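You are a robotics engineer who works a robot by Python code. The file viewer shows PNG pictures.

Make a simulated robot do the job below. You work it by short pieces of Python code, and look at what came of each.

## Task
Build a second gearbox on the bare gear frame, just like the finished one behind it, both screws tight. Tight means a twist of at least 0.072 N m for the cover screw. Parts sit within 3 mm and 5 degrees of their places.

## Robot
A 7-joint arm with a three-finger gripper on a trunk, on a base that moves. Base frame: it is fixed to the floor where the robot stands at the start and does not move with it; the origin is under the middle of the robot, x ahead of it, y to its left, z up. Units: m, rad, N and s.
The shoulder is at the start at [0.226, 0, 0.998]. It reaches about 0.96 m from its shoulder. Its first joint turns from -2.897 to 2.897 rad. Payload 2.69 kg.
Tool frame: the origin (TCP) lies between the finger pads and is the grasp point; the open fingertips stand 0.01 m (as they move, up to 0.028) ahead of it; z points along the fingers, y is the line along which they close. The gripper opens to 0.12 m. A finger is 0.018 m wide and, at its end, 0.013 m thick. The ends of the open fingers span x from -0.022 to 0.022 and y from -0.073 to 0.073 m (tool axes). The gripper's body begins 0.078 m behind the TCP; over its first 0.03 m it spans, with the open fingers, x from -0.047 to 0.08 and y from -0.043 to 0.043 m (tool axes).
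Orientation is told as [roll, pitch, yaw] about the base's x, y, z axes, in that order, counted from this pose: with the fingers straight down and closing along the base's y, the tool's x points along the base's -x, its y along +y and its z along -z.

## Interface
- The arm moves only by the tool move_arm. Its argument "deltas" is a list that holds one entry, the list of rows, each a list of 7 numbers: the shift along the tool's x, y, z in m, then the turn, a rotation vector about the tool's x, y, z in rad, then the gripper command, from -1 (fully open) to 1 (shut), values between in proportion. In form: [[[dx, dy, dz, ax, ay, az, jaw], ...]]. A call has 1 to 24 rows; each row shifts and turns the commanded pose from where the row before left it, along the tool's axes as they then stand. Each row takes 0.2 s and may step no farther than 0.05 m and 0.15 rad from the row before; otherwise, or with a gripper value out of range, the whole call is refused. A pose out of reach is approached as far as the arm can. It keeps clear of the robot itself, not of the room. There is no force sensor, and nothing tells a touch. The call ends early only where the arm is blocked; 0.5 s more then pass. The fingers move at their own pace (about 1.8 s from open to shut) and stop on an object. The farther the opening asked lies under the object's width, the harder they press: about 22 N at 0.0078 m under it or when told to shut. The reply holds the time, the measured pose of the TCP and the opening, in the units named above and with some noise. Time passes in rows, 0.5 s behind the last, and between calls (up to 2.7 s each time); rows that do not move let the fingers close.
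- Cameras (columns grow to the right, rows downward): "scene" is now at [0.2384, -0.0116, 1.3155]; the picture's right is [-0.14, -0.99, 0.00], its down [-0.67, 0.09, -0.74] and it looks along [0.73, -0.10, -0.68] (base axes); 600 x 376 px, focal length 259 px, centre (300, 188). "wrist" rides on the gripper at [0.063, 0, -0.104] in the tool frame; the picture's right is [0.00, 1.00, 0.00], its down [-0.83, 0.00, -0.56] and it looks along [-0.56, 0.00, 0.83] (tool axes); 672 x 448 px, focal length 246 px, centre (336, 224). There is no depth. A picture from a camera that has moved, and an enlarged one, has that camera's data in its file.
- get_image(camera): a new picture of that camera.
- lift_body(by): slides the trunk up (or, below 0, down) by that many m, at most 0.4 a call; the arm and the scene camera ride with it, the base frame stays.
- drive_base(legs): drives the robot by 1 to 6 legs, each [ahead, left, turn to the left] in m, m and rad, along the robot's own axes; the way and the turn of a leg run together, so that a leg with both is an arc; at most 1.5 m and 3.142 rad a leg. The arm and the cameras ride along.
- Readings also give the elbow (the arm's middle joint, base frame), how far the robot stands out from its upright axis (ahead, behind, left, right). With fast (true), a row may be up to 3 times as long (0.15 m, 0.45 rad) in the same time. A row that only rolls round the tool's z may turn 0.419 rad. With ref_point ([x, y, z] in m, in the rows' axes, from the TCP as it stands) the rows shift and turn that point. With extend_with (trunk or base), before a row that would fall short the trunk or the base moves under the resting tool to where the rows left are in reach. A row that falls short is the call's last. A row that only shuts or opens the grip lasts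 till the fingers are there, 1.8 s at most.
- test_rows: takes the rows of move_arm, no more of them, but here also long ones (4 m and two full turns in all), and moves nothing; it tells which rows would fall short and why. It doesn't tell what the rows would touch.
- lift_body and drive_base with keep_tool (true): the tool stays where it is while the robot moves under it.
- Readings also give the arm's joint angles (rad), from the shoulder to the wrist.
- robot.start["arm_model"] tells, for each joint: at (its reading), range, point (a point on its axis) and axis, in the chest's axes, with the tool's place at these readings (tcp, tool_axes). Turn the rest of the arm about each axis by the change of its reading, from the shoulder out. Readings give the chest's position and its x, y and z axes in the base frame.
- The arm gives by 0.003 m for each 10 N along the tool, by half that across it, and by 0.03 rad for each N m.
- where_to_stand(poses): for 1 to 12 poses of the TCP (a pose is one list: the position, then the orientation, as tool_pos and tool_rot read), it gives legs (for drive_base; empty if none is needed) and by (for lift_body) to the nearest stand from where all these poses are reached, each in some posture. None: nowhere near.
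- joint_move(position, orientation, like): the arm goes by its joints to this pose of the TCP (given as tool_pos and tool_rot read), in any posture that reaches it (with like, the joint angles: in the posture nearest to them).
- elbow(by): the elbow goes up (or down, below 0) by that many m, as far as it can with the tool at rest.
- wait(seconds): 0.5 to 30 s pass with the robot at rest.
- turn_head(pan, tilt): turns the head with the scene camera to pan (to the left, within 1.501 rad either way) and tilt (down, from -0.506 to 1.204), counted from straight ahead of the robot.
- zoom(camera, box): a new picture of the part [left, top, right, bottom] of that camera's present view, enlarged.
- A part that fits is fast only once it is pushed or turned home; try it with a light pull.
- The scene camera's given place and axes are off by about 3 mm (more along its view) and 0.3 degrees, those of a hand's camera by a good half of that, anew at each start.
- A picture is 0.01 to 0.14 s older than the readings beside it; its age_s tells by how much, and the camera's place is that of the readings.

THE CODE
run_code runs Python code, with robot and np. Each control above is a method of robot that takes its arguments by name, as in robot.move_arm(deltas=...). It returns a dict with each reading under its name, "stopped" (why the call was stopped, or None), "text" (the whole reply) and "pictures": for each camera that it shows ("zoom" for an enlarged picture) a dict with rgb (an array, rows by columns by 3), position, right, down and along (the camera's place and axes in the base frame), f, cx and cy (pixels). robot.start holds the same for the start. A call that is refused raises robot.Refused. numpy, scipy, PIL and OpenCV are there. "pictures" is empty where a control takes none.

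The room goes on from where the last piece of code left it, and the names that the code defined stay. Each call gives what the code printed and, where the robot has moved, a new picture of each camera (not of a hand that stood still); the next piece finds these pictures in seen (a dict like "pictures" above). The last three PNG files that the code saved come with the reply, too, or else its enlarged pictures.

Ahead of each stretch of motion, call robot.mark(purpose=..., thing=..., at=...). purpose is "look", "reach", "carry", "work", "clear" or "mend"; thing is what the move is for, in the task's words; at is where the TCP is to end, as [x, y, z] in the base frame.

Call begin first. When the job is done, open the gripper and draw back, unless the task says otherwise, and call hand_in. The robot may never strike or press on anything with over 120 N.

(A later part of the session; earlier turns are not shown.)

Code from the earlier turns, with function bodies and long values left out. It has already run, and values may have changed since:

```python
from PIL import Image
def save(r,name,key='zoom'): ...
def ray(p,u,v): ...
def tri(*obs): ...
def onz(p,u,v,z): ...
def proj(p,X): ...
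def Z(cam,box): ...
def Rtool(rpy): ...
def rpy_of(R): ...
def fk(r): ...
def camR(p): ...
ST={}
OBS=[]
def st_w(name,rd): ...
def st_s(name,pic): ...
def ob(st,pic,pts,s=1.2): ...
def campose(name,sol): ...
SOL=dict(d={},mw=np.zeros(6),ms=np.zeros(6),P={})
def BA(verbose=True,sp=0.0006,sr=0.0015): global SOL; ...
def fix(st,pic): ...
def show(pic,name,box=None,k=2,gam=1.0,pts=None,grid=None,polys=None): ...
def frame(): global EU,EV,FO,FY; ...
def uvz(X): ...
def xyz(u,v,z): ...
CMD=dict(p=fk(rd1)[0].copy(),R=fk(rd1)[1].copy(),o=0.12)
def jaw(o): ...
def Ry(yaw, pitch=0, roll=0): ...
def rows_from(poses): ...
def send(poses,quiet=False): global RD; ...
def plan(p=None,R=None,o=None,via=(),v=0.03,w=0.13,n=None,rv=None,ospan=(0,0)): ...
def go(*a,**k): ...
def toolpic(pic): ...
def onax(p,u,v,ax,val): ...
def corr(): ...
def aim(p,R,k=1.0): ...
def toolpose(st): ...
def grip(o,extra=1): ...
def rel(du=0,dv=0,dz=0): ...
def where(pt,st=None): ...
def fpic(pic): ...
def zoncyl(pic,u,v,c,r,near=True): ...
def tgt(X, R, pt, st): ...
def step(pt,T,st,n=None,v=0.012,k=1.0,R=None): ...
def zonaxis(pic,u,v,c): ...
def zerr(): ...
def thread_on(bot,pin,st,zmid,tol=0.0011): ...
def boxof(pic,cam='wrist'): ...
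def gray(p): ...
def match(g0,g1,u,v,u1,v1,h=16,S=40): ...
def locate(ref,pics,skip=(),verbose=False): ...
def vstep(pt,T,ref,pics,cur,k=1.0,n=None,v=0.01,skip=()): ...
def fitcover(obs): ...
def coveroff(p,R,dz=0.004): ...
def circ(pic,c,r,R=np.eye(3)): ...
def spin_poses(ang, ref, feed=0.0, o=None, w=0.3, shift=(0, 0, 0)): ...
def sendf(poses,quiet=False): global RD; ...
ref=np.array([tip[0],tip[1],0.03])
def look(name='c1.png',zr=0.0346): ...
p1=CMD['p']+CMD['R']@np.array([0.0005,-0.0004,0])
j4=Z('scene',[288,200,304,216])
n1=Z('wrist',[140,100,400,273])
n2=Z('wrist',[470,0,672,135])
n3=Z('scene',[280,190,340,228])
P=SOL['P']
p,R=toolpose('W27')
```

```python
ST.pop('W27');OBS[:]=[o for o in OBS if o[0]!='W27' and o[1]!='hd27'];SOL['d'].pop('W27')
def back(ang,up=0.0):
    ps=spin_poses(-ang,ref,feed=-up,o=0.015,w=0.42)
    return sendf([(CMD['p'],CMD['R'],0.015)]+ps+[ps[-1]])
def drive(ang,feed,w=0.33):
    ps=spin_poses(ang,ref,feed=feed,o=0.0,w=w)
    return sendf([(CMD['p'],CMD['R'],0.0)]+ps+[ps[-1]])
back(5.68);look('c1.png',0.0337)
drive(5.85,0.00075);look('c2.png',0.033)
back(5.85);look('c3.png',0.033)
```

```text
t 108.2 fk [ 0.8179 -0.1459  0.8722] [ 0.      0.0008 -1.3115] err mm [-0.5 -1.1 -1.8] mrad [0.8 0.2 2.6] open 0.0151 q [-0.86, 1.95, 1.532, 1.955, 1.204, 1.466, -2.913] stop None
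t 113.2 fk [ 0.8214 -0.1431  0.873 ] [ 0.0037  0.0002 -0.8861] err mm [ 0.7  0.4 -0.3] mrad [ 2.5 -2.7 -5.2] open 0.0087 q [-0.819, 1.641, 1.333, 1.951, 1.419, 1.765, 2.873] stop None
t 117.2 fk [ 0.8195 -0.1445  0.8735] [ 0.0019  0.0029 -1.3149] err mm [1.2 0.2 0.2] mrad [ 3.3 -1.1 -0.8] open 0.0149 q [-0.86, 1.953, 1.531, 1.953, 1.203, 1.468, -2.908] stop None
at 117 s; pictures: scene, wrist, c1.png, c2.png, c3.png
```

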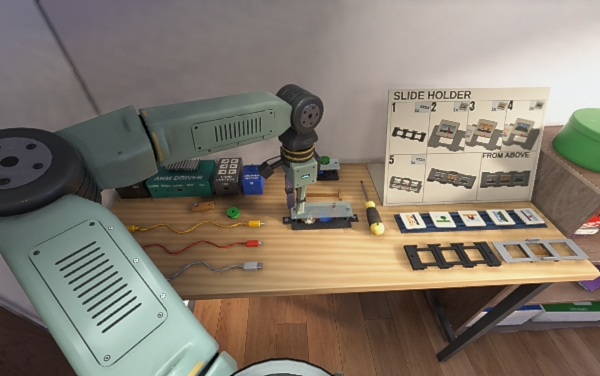

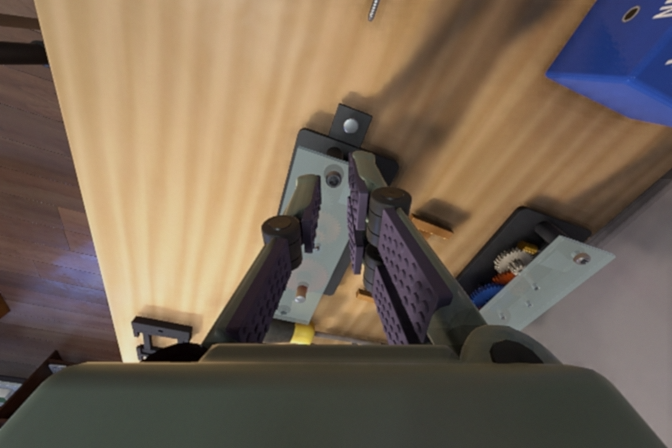

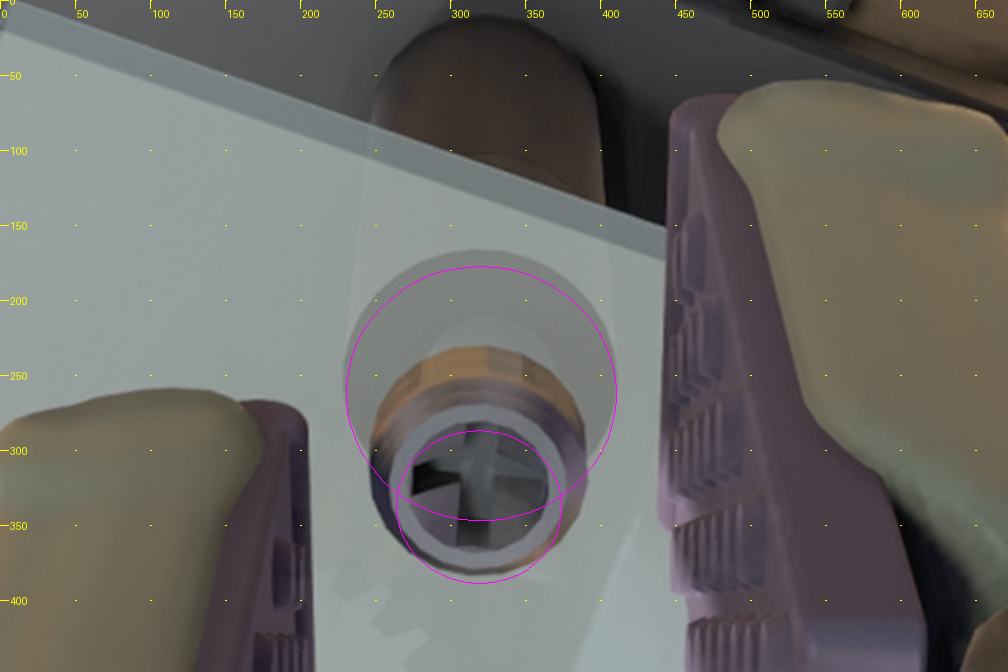

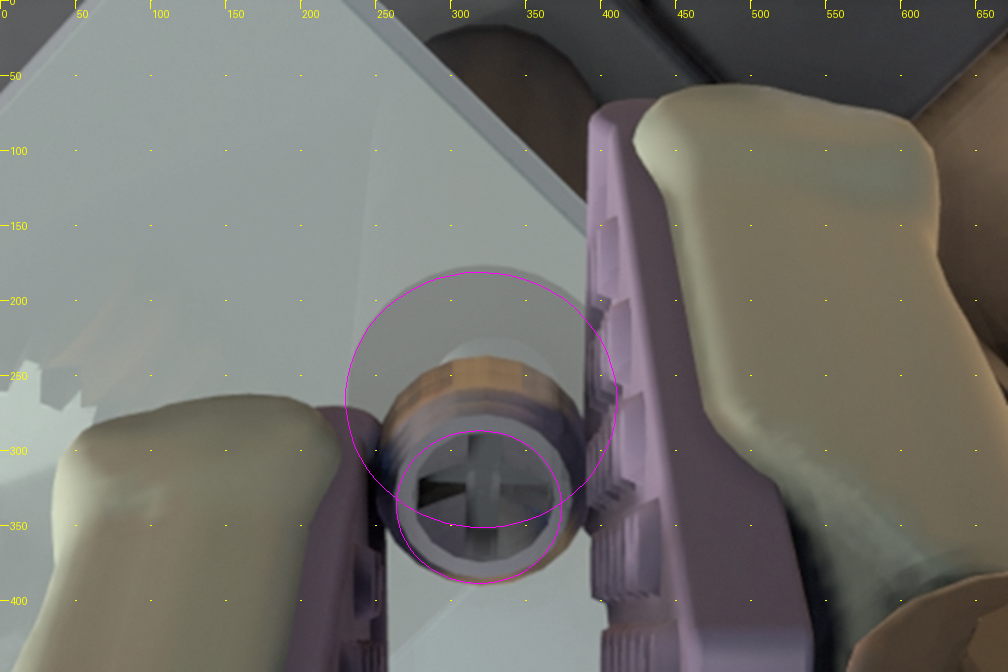

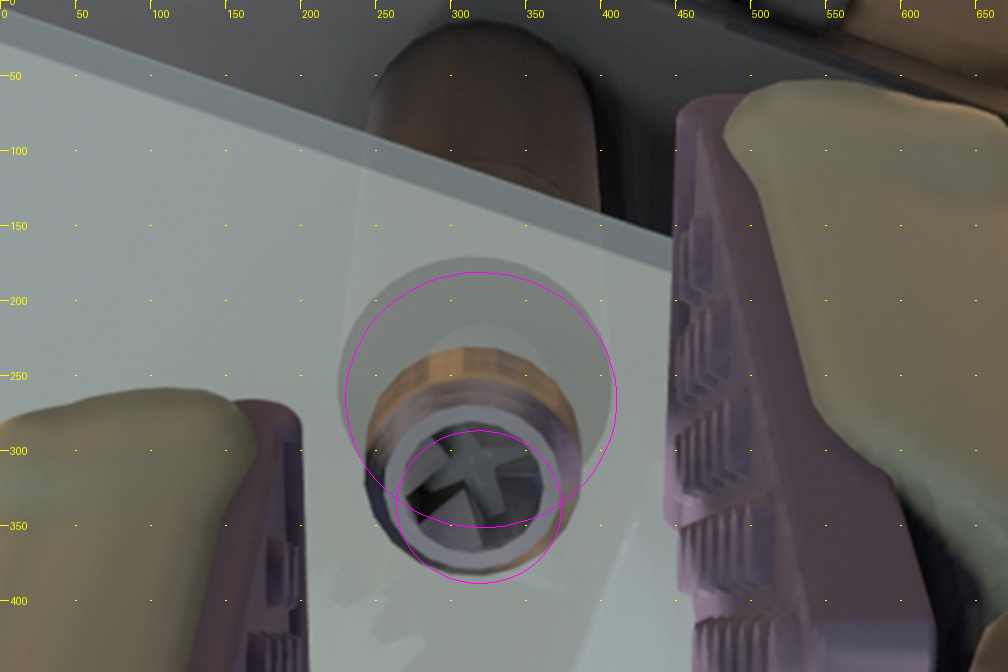

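```python
st_w('W28',RD)
n1=Z('wrist',[260,90,410,190]);n2=Z('wrist',[240,225,390,325]);n3=Z('wrist',[470,200,630,307]);n4=Z('scene',[280,190,340,228])
show(n1,'c1.png',k=1.5,grid=50,gam=0.8);show(n2,'c2.png',k=1.5,grid=50);show(n3,'c3.png',k=1.5,grid=50,gam=0.8)
```

```text
at 117 s; pictures: c1.png, c2.png, c3.png
```

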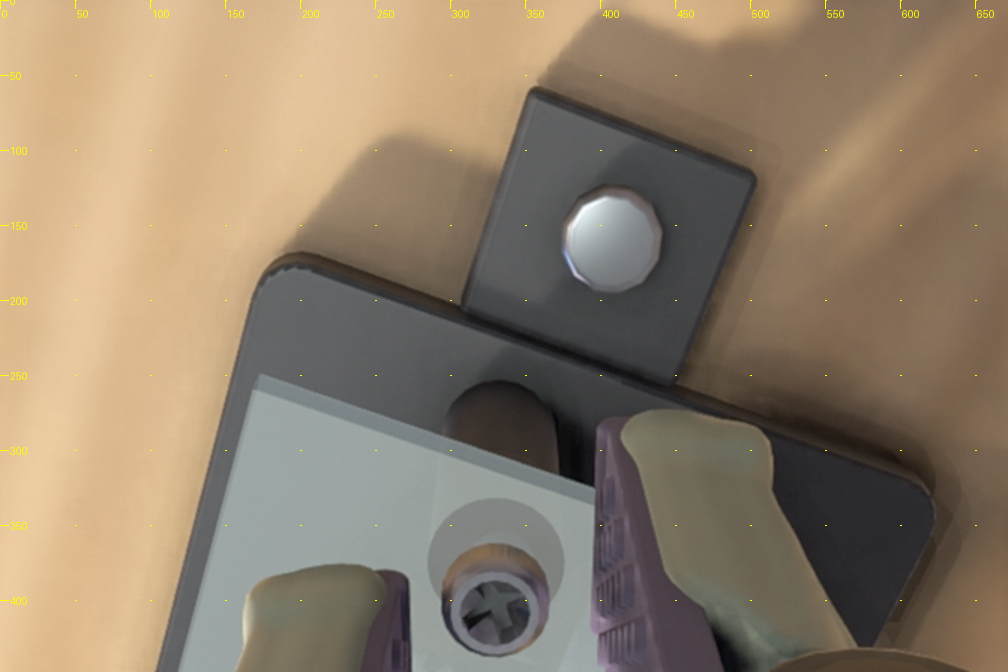

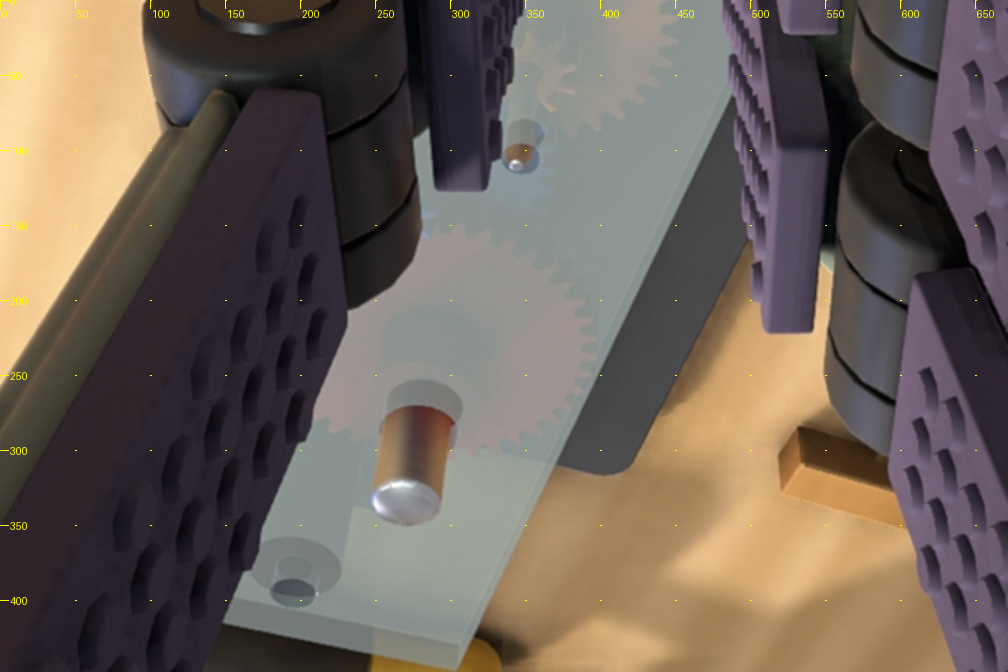

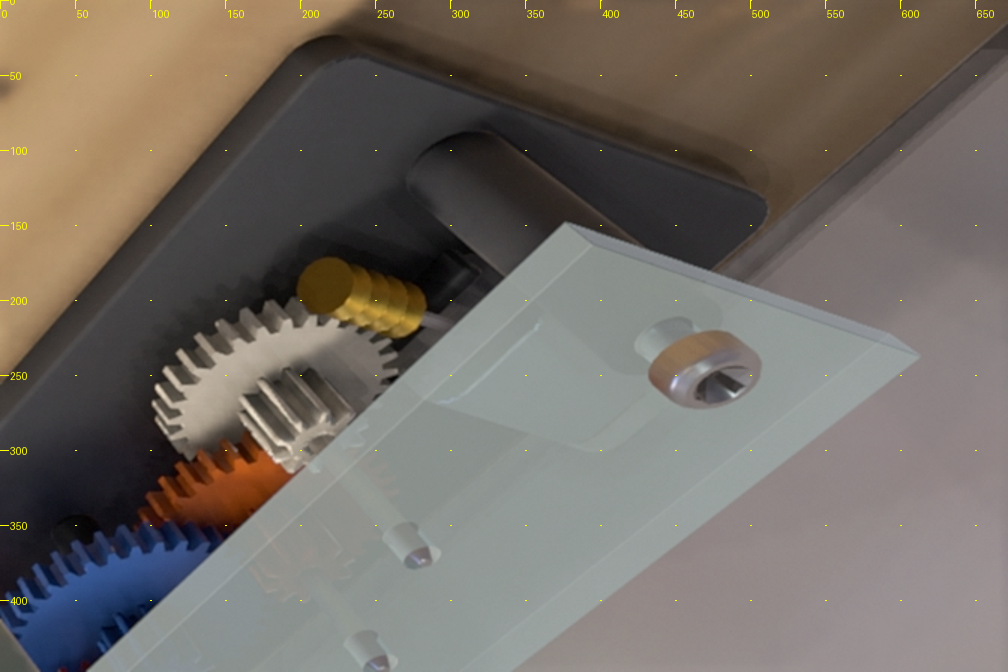

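```python
ob('W28',n1,dict(boltL=(408,160),postL=(330.5,375)))
ob('W28',n2,dict(pin2=(344,109.5),shaft=(270,336),postR=(197,378)),s=1.5)
ob('W28',n3,dict(mscrewL=(480,256),mcFL=(395,160),mcBL=(613,237)),s=1.5)
BA(verbose=False,sp=0.001,sr=0.002);frame();P=SOL['P'];p,R=toolpose('W28');print(SOL['d']['W28'],'true',p,'cmd',CMD['p'])
print('head z',zonaxis(fix('W28',n1),330,409.5,P['postL']),'post',uvz(P['postL']),R.T@(P['postL']-p),'model',uvz(P['mscrewL']),uvz(P['mcFL']))
print('cover top',onax(fpic(fix('W28',n1)),168,259,0,0.075),onax(fpic(fix('W28',n1)),172,249,0,0.075))
```

```text
rms 0.5044663603063108 mw [ 0.001   0.0004  0.0001 -0.003  -0.001  -0.002 ] ms [ 0.0005  0.0005 -0.0017 -0.0004  0.0064 -0.0046]
  bad W1 mcFL [0.2985 5.2395]
[-0.0008 -0.001  -0.0009 -0.0003  0.0013 -0.0048] true [ 0.8188 -0.1455  0.8726] cmd [ 0.8184 -0.1447  0.8733]
head z (np.float64(0.8514116575254134), np.float64(2.066562943867475e-05)) post [0.0659 0.     0.8406] [ 0.0072 -0.0006  0.0321] model [0.0664 0.1844 0.8481] [0.0756 0.1608 0.8436]
cover top [ 0.075  -0.0236  0.845 ] [ 0.075  -0.0237  0.841 ]
at 117 s; pictures: none, as the robot has not moved
```

```python
p1=CMD['p']+CMD['R']@np.array([0.0004,-0.0003,0]);CMD_shift=p1-CMD['p']
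def drive(ang,feed,w=0.33,shift=np.zeros(3),pad=1):
    p0=CMD['p'].copy();first=[(p0+shift,CMD['R'],0.015)] if np.any(shift) else []
    CMD['p']=p0+shift;ps=spin_poses(ang,ref,feed=feed,o=0.0,w=w);CMD['p']=p0
    return sendf(first+[(p0+shift,CMD['R'],0.0)]+ps+[ps[-1]]*pad)
drive(5.85,0,shift=CMD_shift,pad=0);back(5.85);look('c1.png',0.0321)
drive(5.85,0,pad=0);back(5.85);look('c2.png',0.0321)
drive(5.85,0,pad=0);back(5.85);look('c3.png',0.0321)
```

```text
t 122.5 fk [ 0.8205 -0.1428  0.8723] [ 0.0003  0.0014 -0.8853] err mm [ 0.2  0.3 -1. ] mrad [ 1.3  0.6 -4.4] open 0.009 q [-0.817, 1.642, 1.325, 1.946, 1.412, 1.773, 2.873] stop None
t 126.5 fk [ 0.8185 -0.1433  0.8739] [-0.      0.0023 -1.3077] err mm [0.5 1.2 0.6] mrad [2.2 0.6 6.3] open 0.0146 q [-0.866, 1.951, 1.531, 1.955, 1.203, 1.468, -2.911] stop None
t 131.5 fk [ 0.8203 -0.1441  0.872 ] [-0.001  -0.0014 -0.8822] err mm [ 0.  -1.  -1.3] mrad [-1.7 -0.2 -1.3] open 0.0088 q [-0.82, 1.644, 1.328, 1.95, 1.41, 1.766, 2.869] stop None
t 135.5 fk [ 0.8168 -0.1469  0.8726] [-0.0003  0.0031 -1.3116] err mm [-1.2 -2.5 -0.7] mrad [2.9 1.1 2.5] open 0.0152 q [-0.86, 1.951, 1.531, 1.957, 1.203, 1.468, -2.915] stop None
t 140.5 fk [ 0.8207 -0.1439  0.8719] [-0.0008 -0.0056 -0.8848] err mm [ 0.4 -0.8 -1.5] mrad [-4.8 -3.  -4. ] open 0.0089 q [-0.822, 1.632, 1.328, 1.953, 1.422, 1.766, 2.873] stop None
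t 144.6 fk [ 0.8177 -0.1457  0.873 ] [ 0.0022  0.0011 -1.3076] err mm [-0.3 -1.3 -0.3] mrad [ 1.6 -1.9  6.5] open 0.0155 q [-0.866, 1.96, 1.529, 1.957, 1.196, 1.464, -2.913] stop None
at 145 s; pictures: scene, wrist, c1.png, c2.png, c3.png
```

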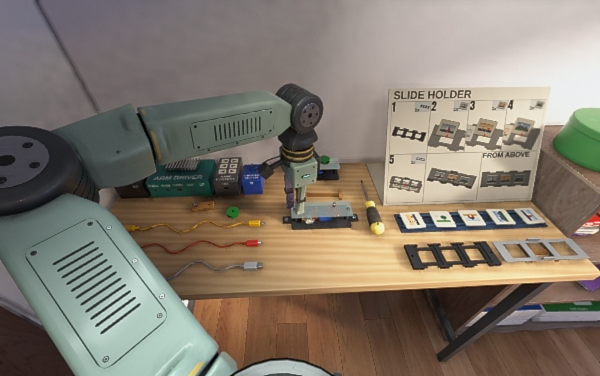

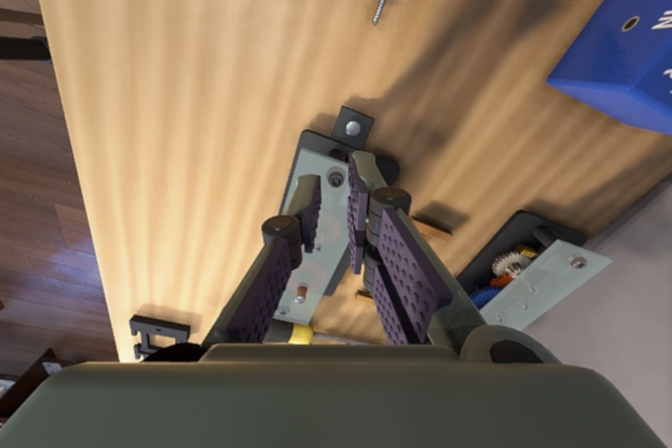

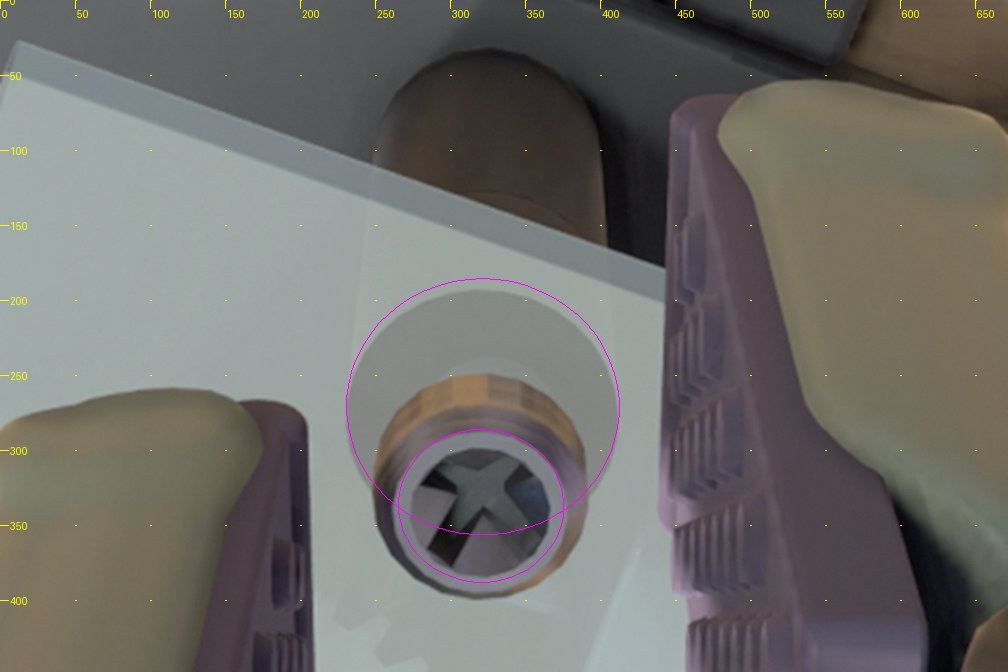

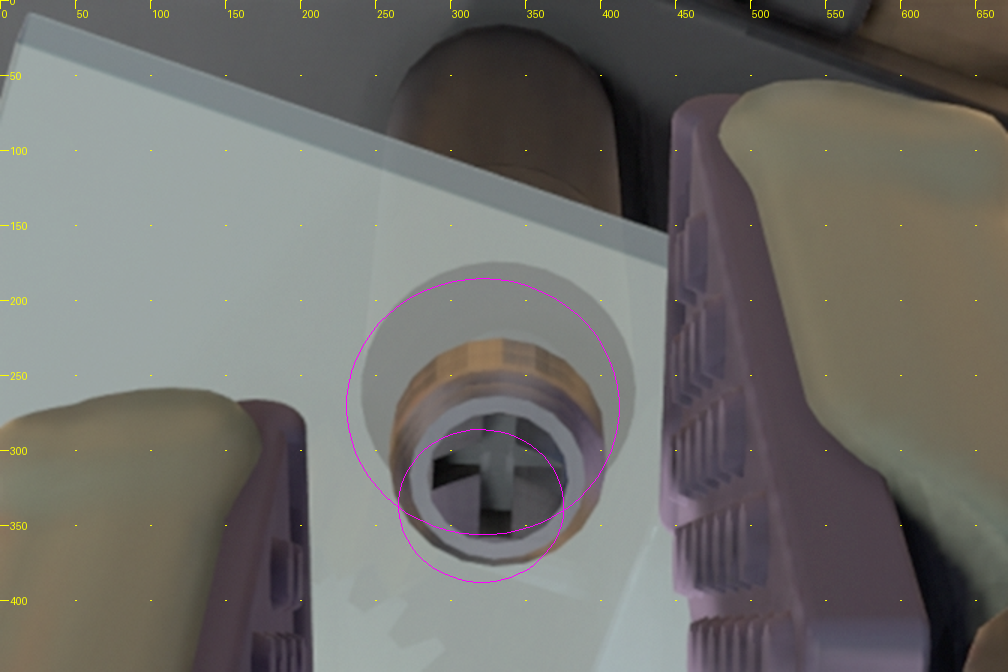

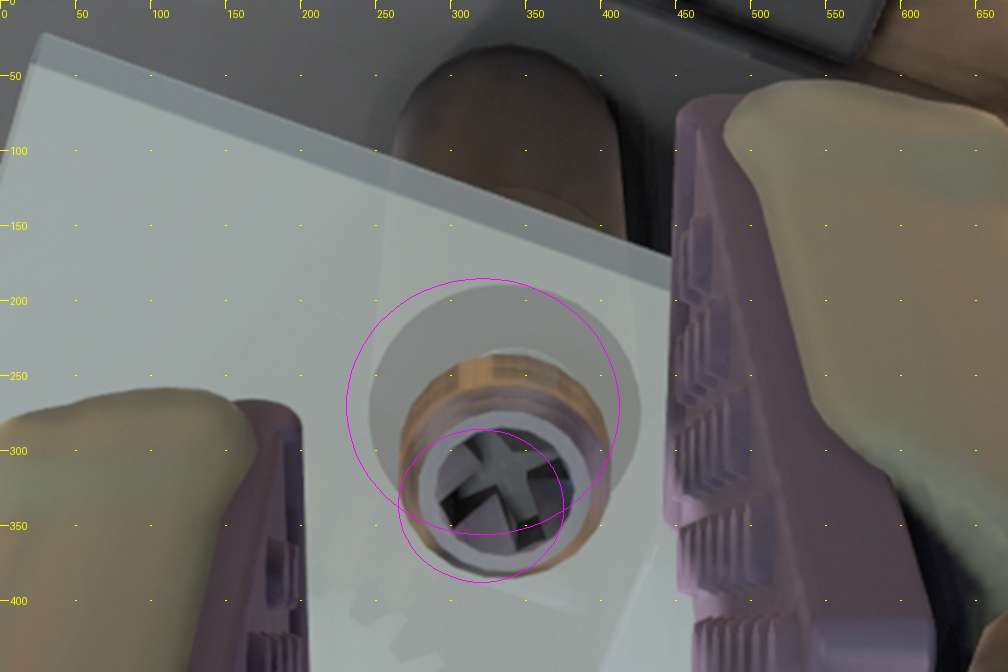

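```python
drive(5.85,0.0003,w=0.33,shift=CMD['R']@np.array([0.0001,0.0007,0]),pad=1)
jA=look('c1.png',0.0321)
j4=Z('scene',[288,200,304,216]);show(j4,'c2.png',k=1.5,grid=50,gam=0.8)
```

```text
t 149.7 fk [ 0.8204 -0.1422  0.8745] [-0.0026 -0.0021 -0.8802] err mm [-0.5  0.7  1.5] mrad [-3.3  0.6  0.7] open 0.0001 q [-0.822, 1.639, 1.325, 1.948, 1.412, 1.77, 2.871] stop None
at 150 s; pictures: scene, wrist, c1.png, c2.png
```

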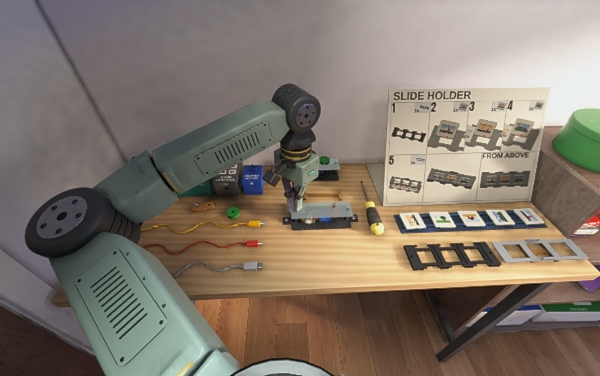

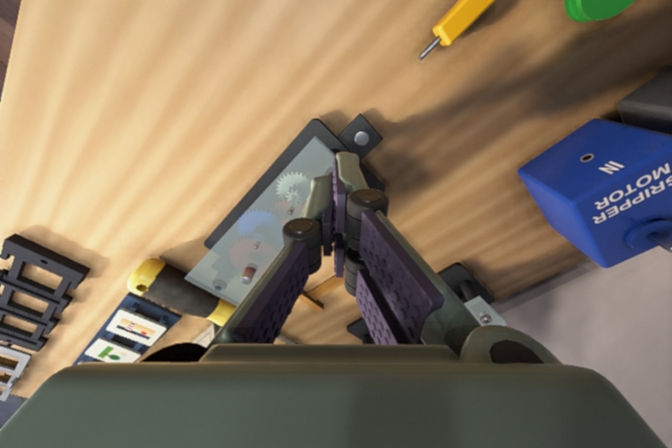

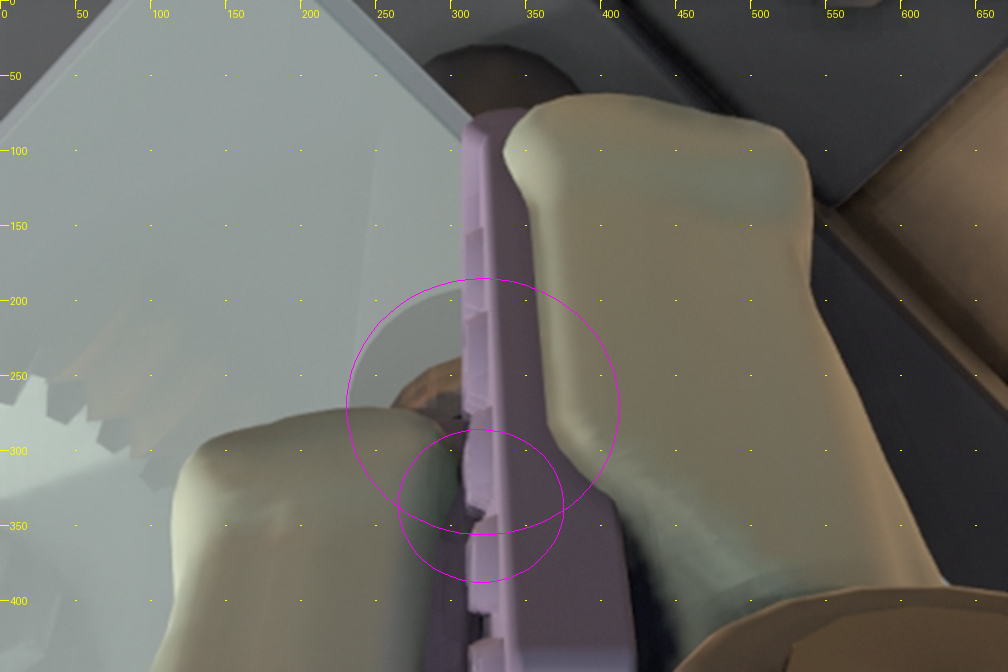

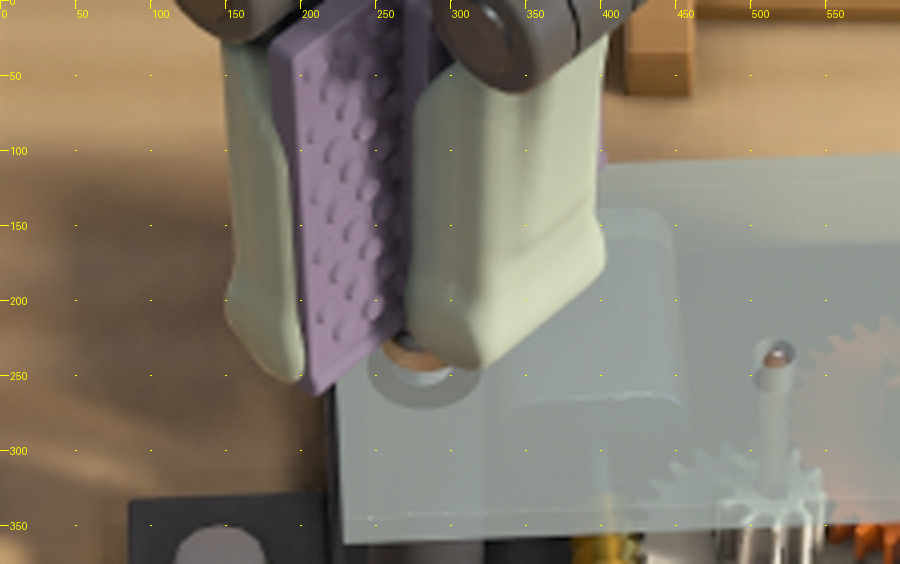

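```python
r=send([(CMD['p'],CMD['R'],0.015),(CMD['p'],CMD['R'],0.015)])
jA=look('c1.png',0.0321)
j4=Z('scene',[288,200,304,216]);show(j4,'c2.png',k=1.5,grid=50,gam=0.8)
```

```text
t 150.5 fk [ 0.8199 -0.1423  0.8739] [-0.0023 -0.0009 -0.8801] err mm [-1.1  0.5  0.9] mrad [-2.2  1.2  0.8] open 0.0145 q [-0.822, 1.639, 1.326, 1.95, 1.412, 1.77, 2.869] stop None
at 151 s; pictures: scene, wrist, c1.png, c2.png
```

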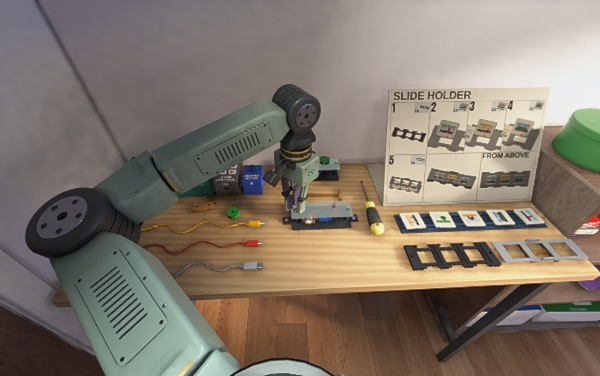

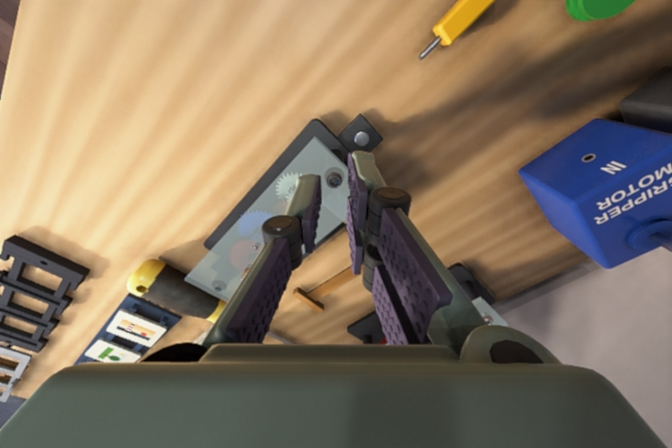

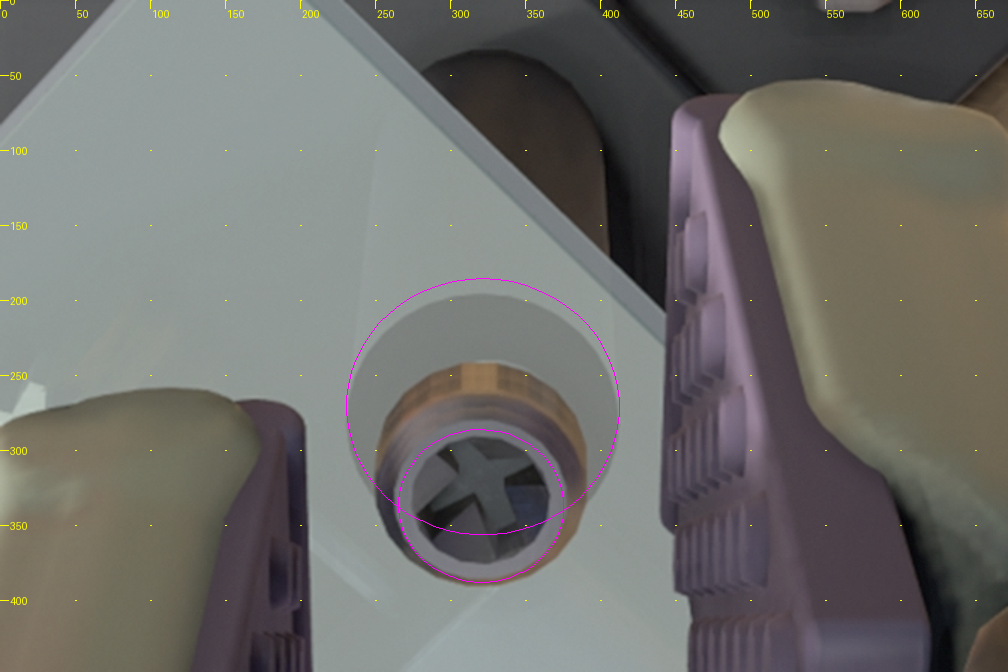

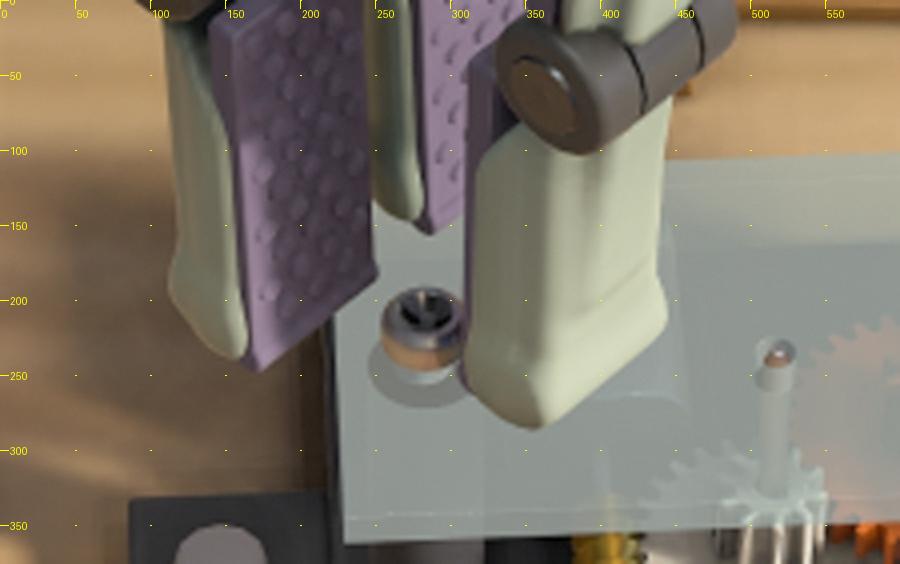

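```python
robot.mark(purpose='mend',thing='cover screw',at=list(map(float,CMD['p'])))
ps=spin_poses(-4.2,ref,o=0.015,w=0.42);sendf(ps+[ps[-1]]);jB=look('c1.png',0.0321)
T=toolpic(jB)
```

```text
t 153.5 fk [ 0.8112 -0.1406  0.8721] [ 0.001  -0.0007 -2.9609] err mm [ 0.4 -0.9 -0.9] mrad [-1.1  0.5  3.1] open 0.0145 q [-0.883, 1.878, 1.473, 1.983, 1.25, 1.534, -1.29] stop None
at 154 s; pictures: scene, wrist, c1.png
```

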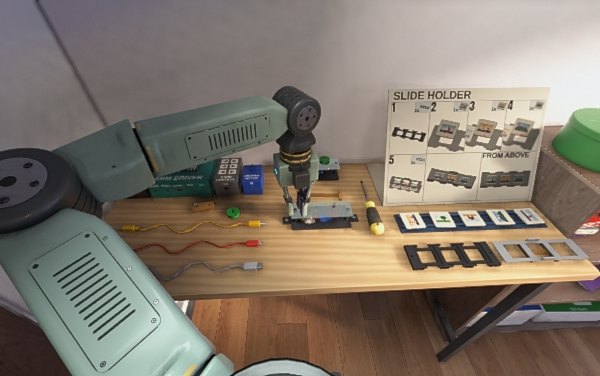

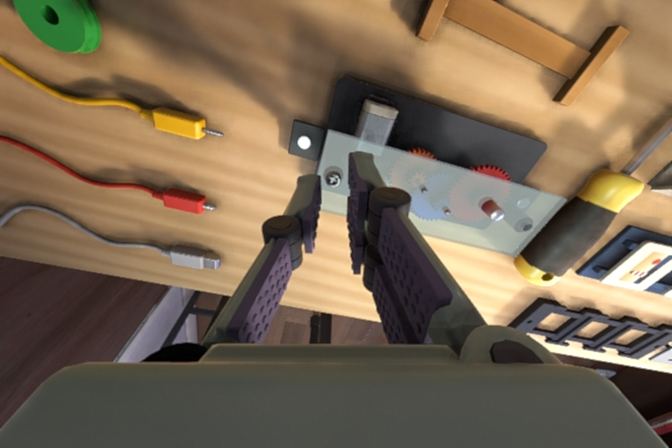

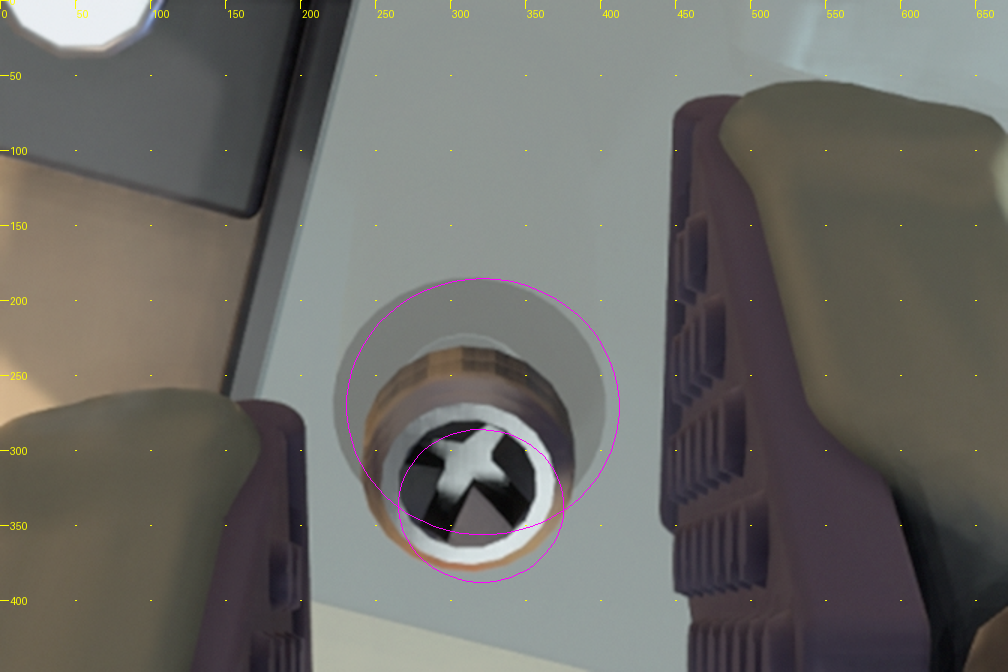

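```python
p1=CMD['p']+CMD['R']@np.array([0,-0.0005,0.0014])
send([(p1,CMD['R'],0.012),(p1,CMD['R'],0.0),(p1,CMD['R'],0.0)])
jB=look('c1.png',0.0307)
robot.mark(purpose='work',thing='cover screw',at=list(map(float,CMD['p'])))
ps=spin_poses(2.0,ref,feed=0.0003,w=0.2);sendf(ps+[ps[-1]]);jB=look('c2.png',0.0307)
```

```text
t 154.4 fk [ 0.8112 -0.1403  0.8724] [ 0.0008  0.0006 -2.9609] err mm [ 0.4 -1.2  0.8] mrad [-0.7 -0.7  3.2] open 0.0089 q [-0.883, 1.878, 1.473, 1.983, 1.251, 1.534, -1.29] stop None
t 157.2 fk [ 0.8169 -0.1329  0.8719] [ 0.0021 -0.0016  1.32  ] err mm [-1.1 -1.1  0.6] mrad [2.1 1.6 0.9] open 0.0089 q [-0.86, 1.693, 1.37, 1.963, 1.379, 1.71, 0.693] stop None
at 157 s; pictures: scene, wrist, c1.png, c2.png
```

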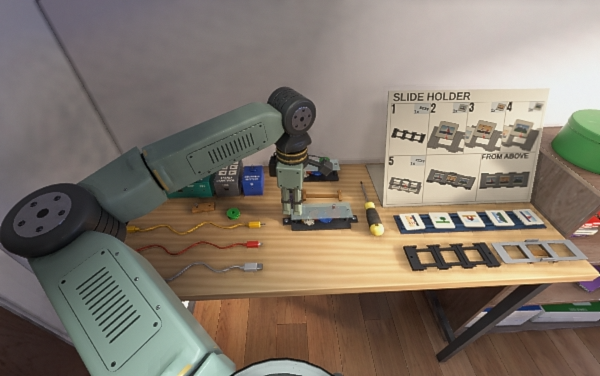

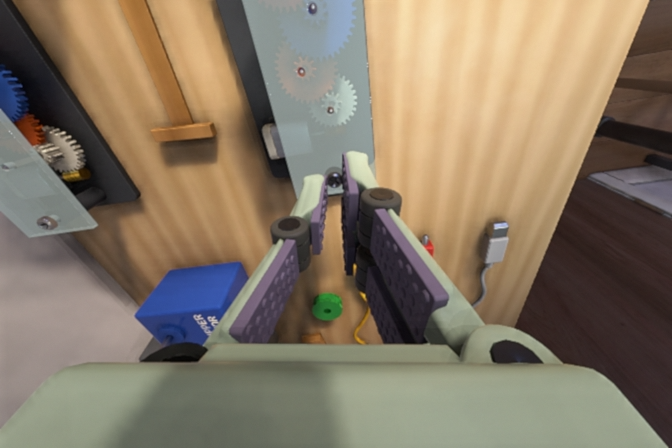

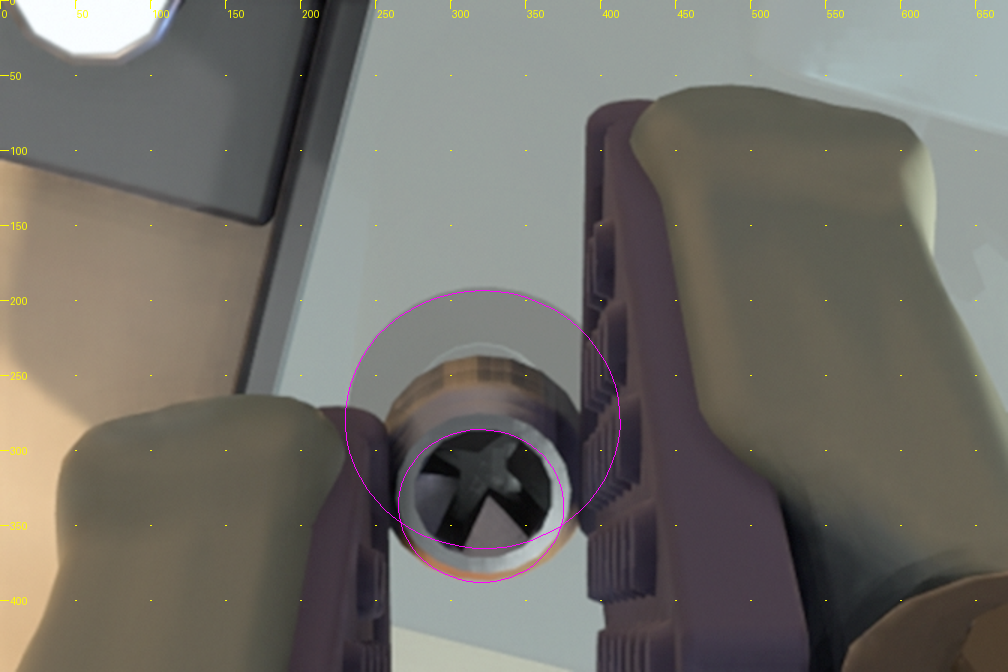

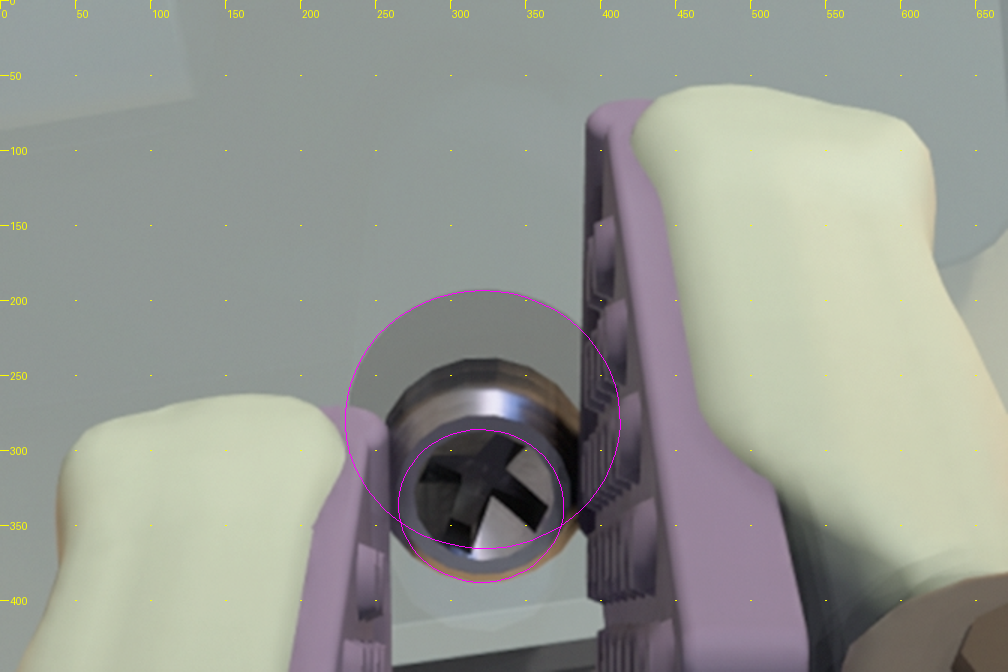

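```python
jC=Z('wrist',[322,170,346,190])
ps=spin_poses(0.6,ref,feed=0.0001,w=0.12);sendf(ps+[ps[-1]]);look('c3.png',0.0307)
jD=Z('wrist',[322,170,346,190])
Image.fromarray(np.hstack([(255*(j['rgb'][:,100:572]/255.)**0.6).astype(np.uint8) for j in (jC,jD)])).save('c1.png')
```

```text
t 158.8 fk [ 0.8231 -0.1329  0.8723] [-0.0042 -0.0003  0.7213] err mm [1.9 0.7 1.1] mrad [-3.  -3.   2.2] open 0.0089 q [-0.857, 1.703, 1.372, 1.951, 1.374, 1.7, 1.3] stop None
at 159 s; pictures: scene, wrist, c3.png, c1.png
```

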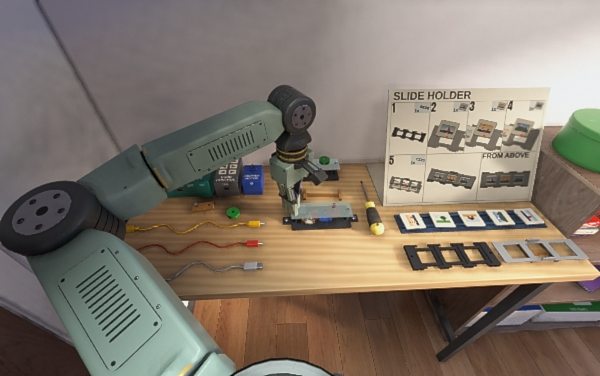

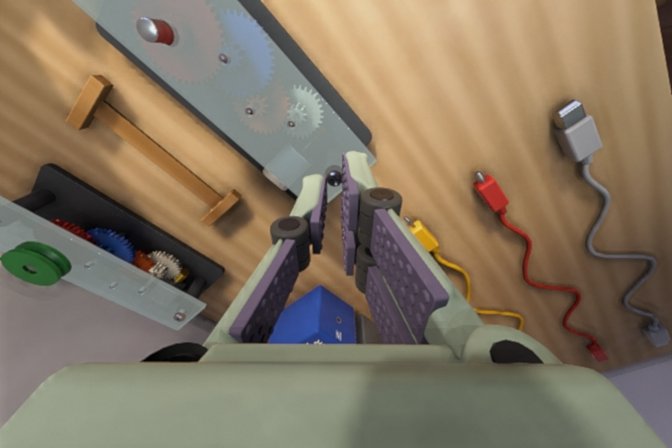

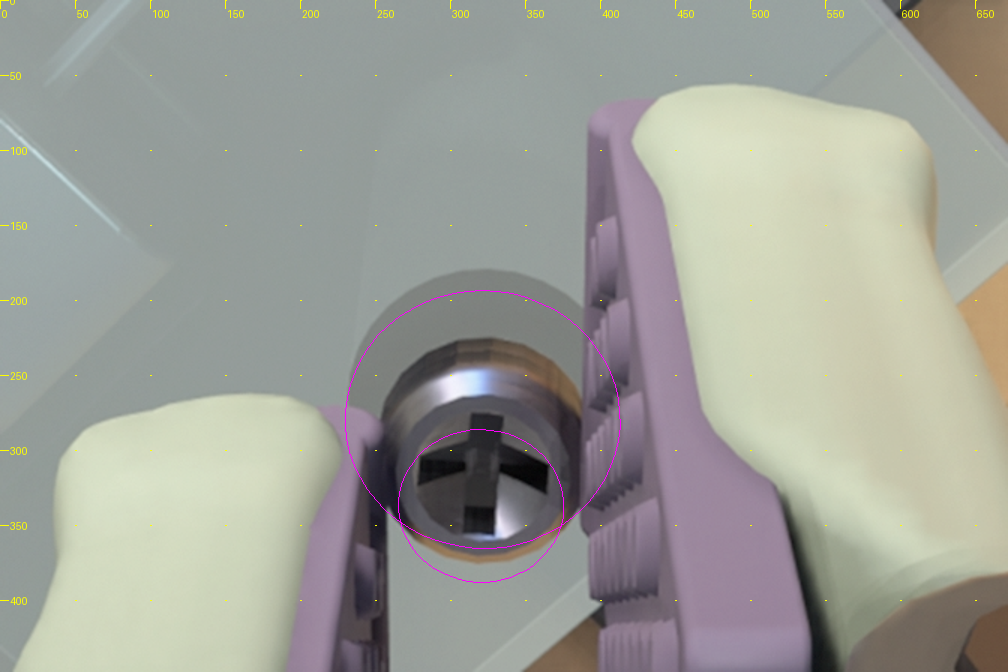

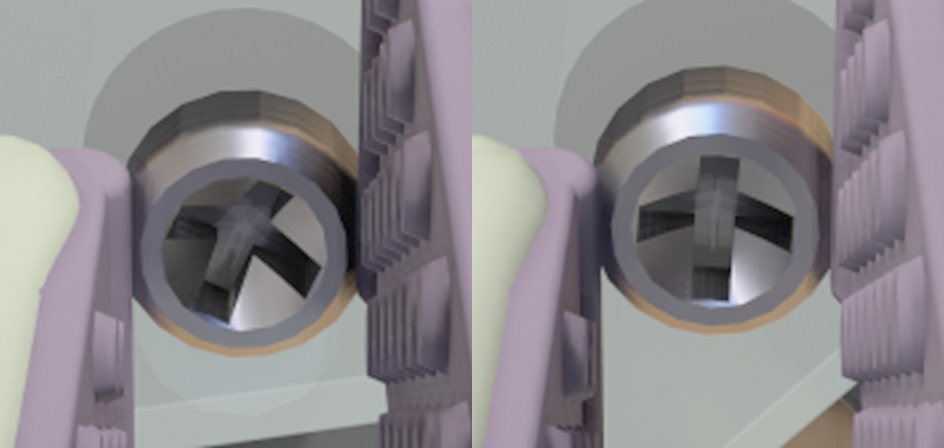

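```python
ps=spin_poses(0.8,ref,feed=0.0002,w=0.12,shift=CMD['R']@np.array([0.0005,0,0]));sendf(ps+[ps[-1]]);look('c3.png',0.0307)
jE=Z('wrist',[322,170,346,190])
Image.fromarray(np.hstack([(255*(j['rgb'][:,100:572]/255.)**0.6).astype(np.uint8) for j in (jD,jE)])).save('c1.png')
```

```text
t 160.8 fk [ 0.8223 -0.1388  0.8724] [ 0.0034  0.0006 -0.0816] err mm [-0.2 -0.5  1.4] mrad [ 3.4  0.3 -0.7] open 0.0092 q [-0.841, 1.707, 1.381, 1.948, 1.374, 1.698, 2.091] stop None
at 161 s; pictures: scene, wrist, c3.png, c1.png
```

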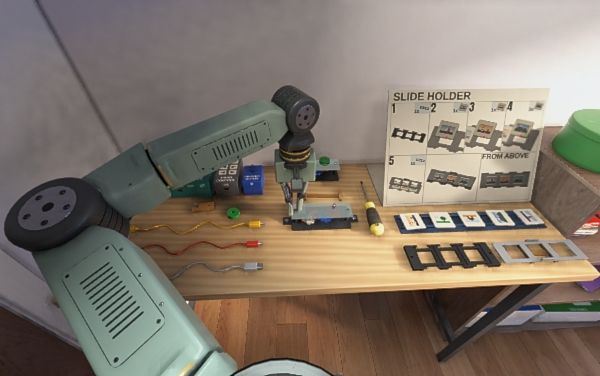

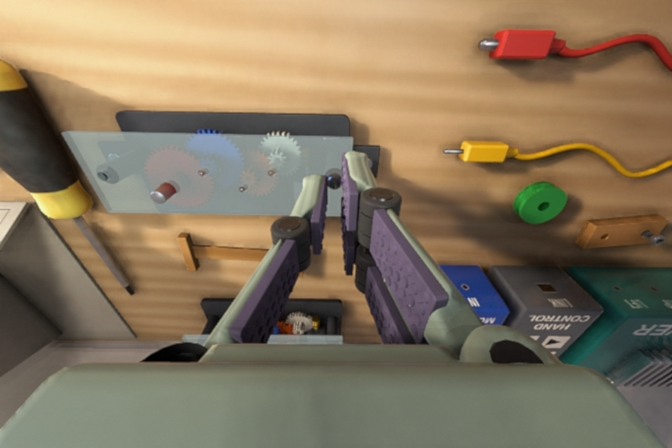

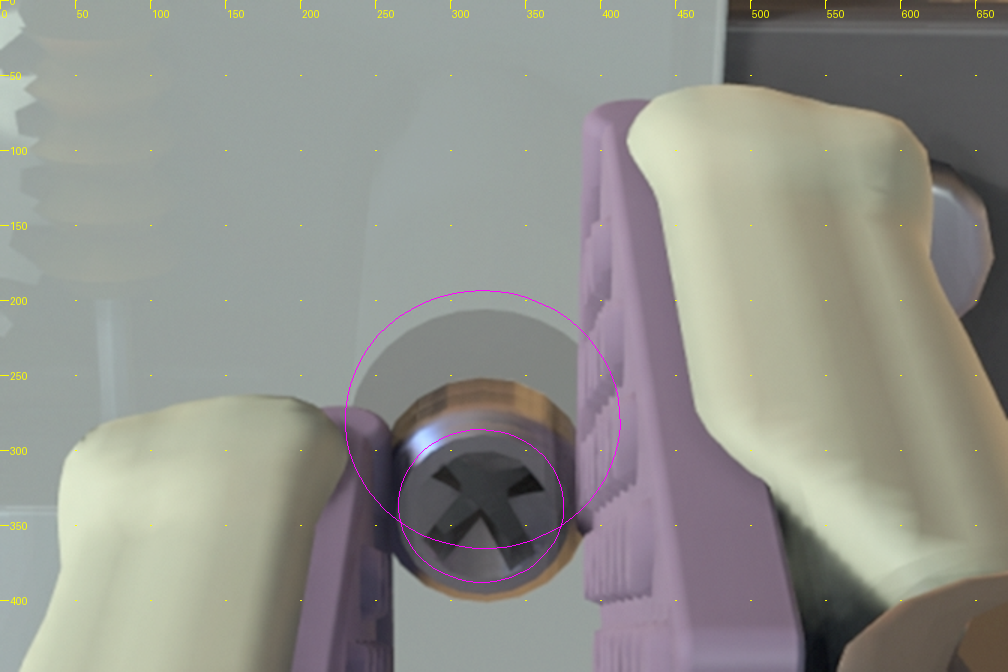

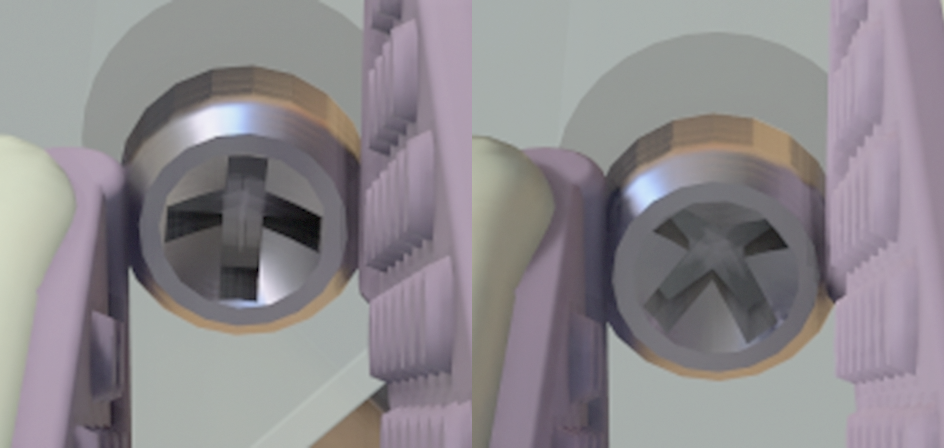

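```python
def ringtop(j):  # row of the post ring's upper rim, in the look() picture
    g=gray(j)[140:235,310:332].mean(1);d=np.diff(g);i=int(np.argmin(d[:int(len(d))]));return 140+i+1
q0=Z('wrist',[306,145,366,195]);s0=Z('scene',[284,192,314,211]);z0=CMD['p'][2]
robot.mark(purpose='work',thing='cover screw',at=list(map(float,rel(0,0,0.004))))
ps=plan(rel(0,0,0.004),n=3);r=send(ps+[ps[-1]])
q1=Z('wrist',[306,145,366,195]);s1=Z('scene',[284,192,314,211])
if r['opening']>0.007:
    ps=plan(rel(0,0,0.003),n=3);r=send(ps+[ps[-1]])
q2=Z('wrist',[306,145,366,195]);s2=Z('scene',[284,192,314,211])
Image.fromarray(np.hstack([j['rgb'][:,180:480] for j in (q0,q1,q2)])).save('c1.png')
Image.fromarray(np.hstack([j['rgb'][:,130:430] for j in (s0,s1,s2)])).save('c2.png')
```

```text
t 161.6 fk [ 0.8221 -0.1387  0.8709] [ 0.003   0.0025 -0.0801] err mm [-0.3 -0.3 -4.1] mrad [3.2 2.3 0.7] open 0.0092 q [-0.841, 1.707, 1.379, 1.948, 1.372, 1.7, 2.089] stop None
t 162.5 fk [ 0.8224 -0.139   0.8801] [ 0.0035 -0.0011 -0.079 ] err mm [-0.1 -0.6  2.1] mrad [ 3.4 -1.4  1.9] open 0.0 q [-0.84, 1.716, 1.368, 1.941, 1.363, 1.707, 2.091] stop None
at 163 s; pictures: scene, wrist, c1.png, c2.png
```

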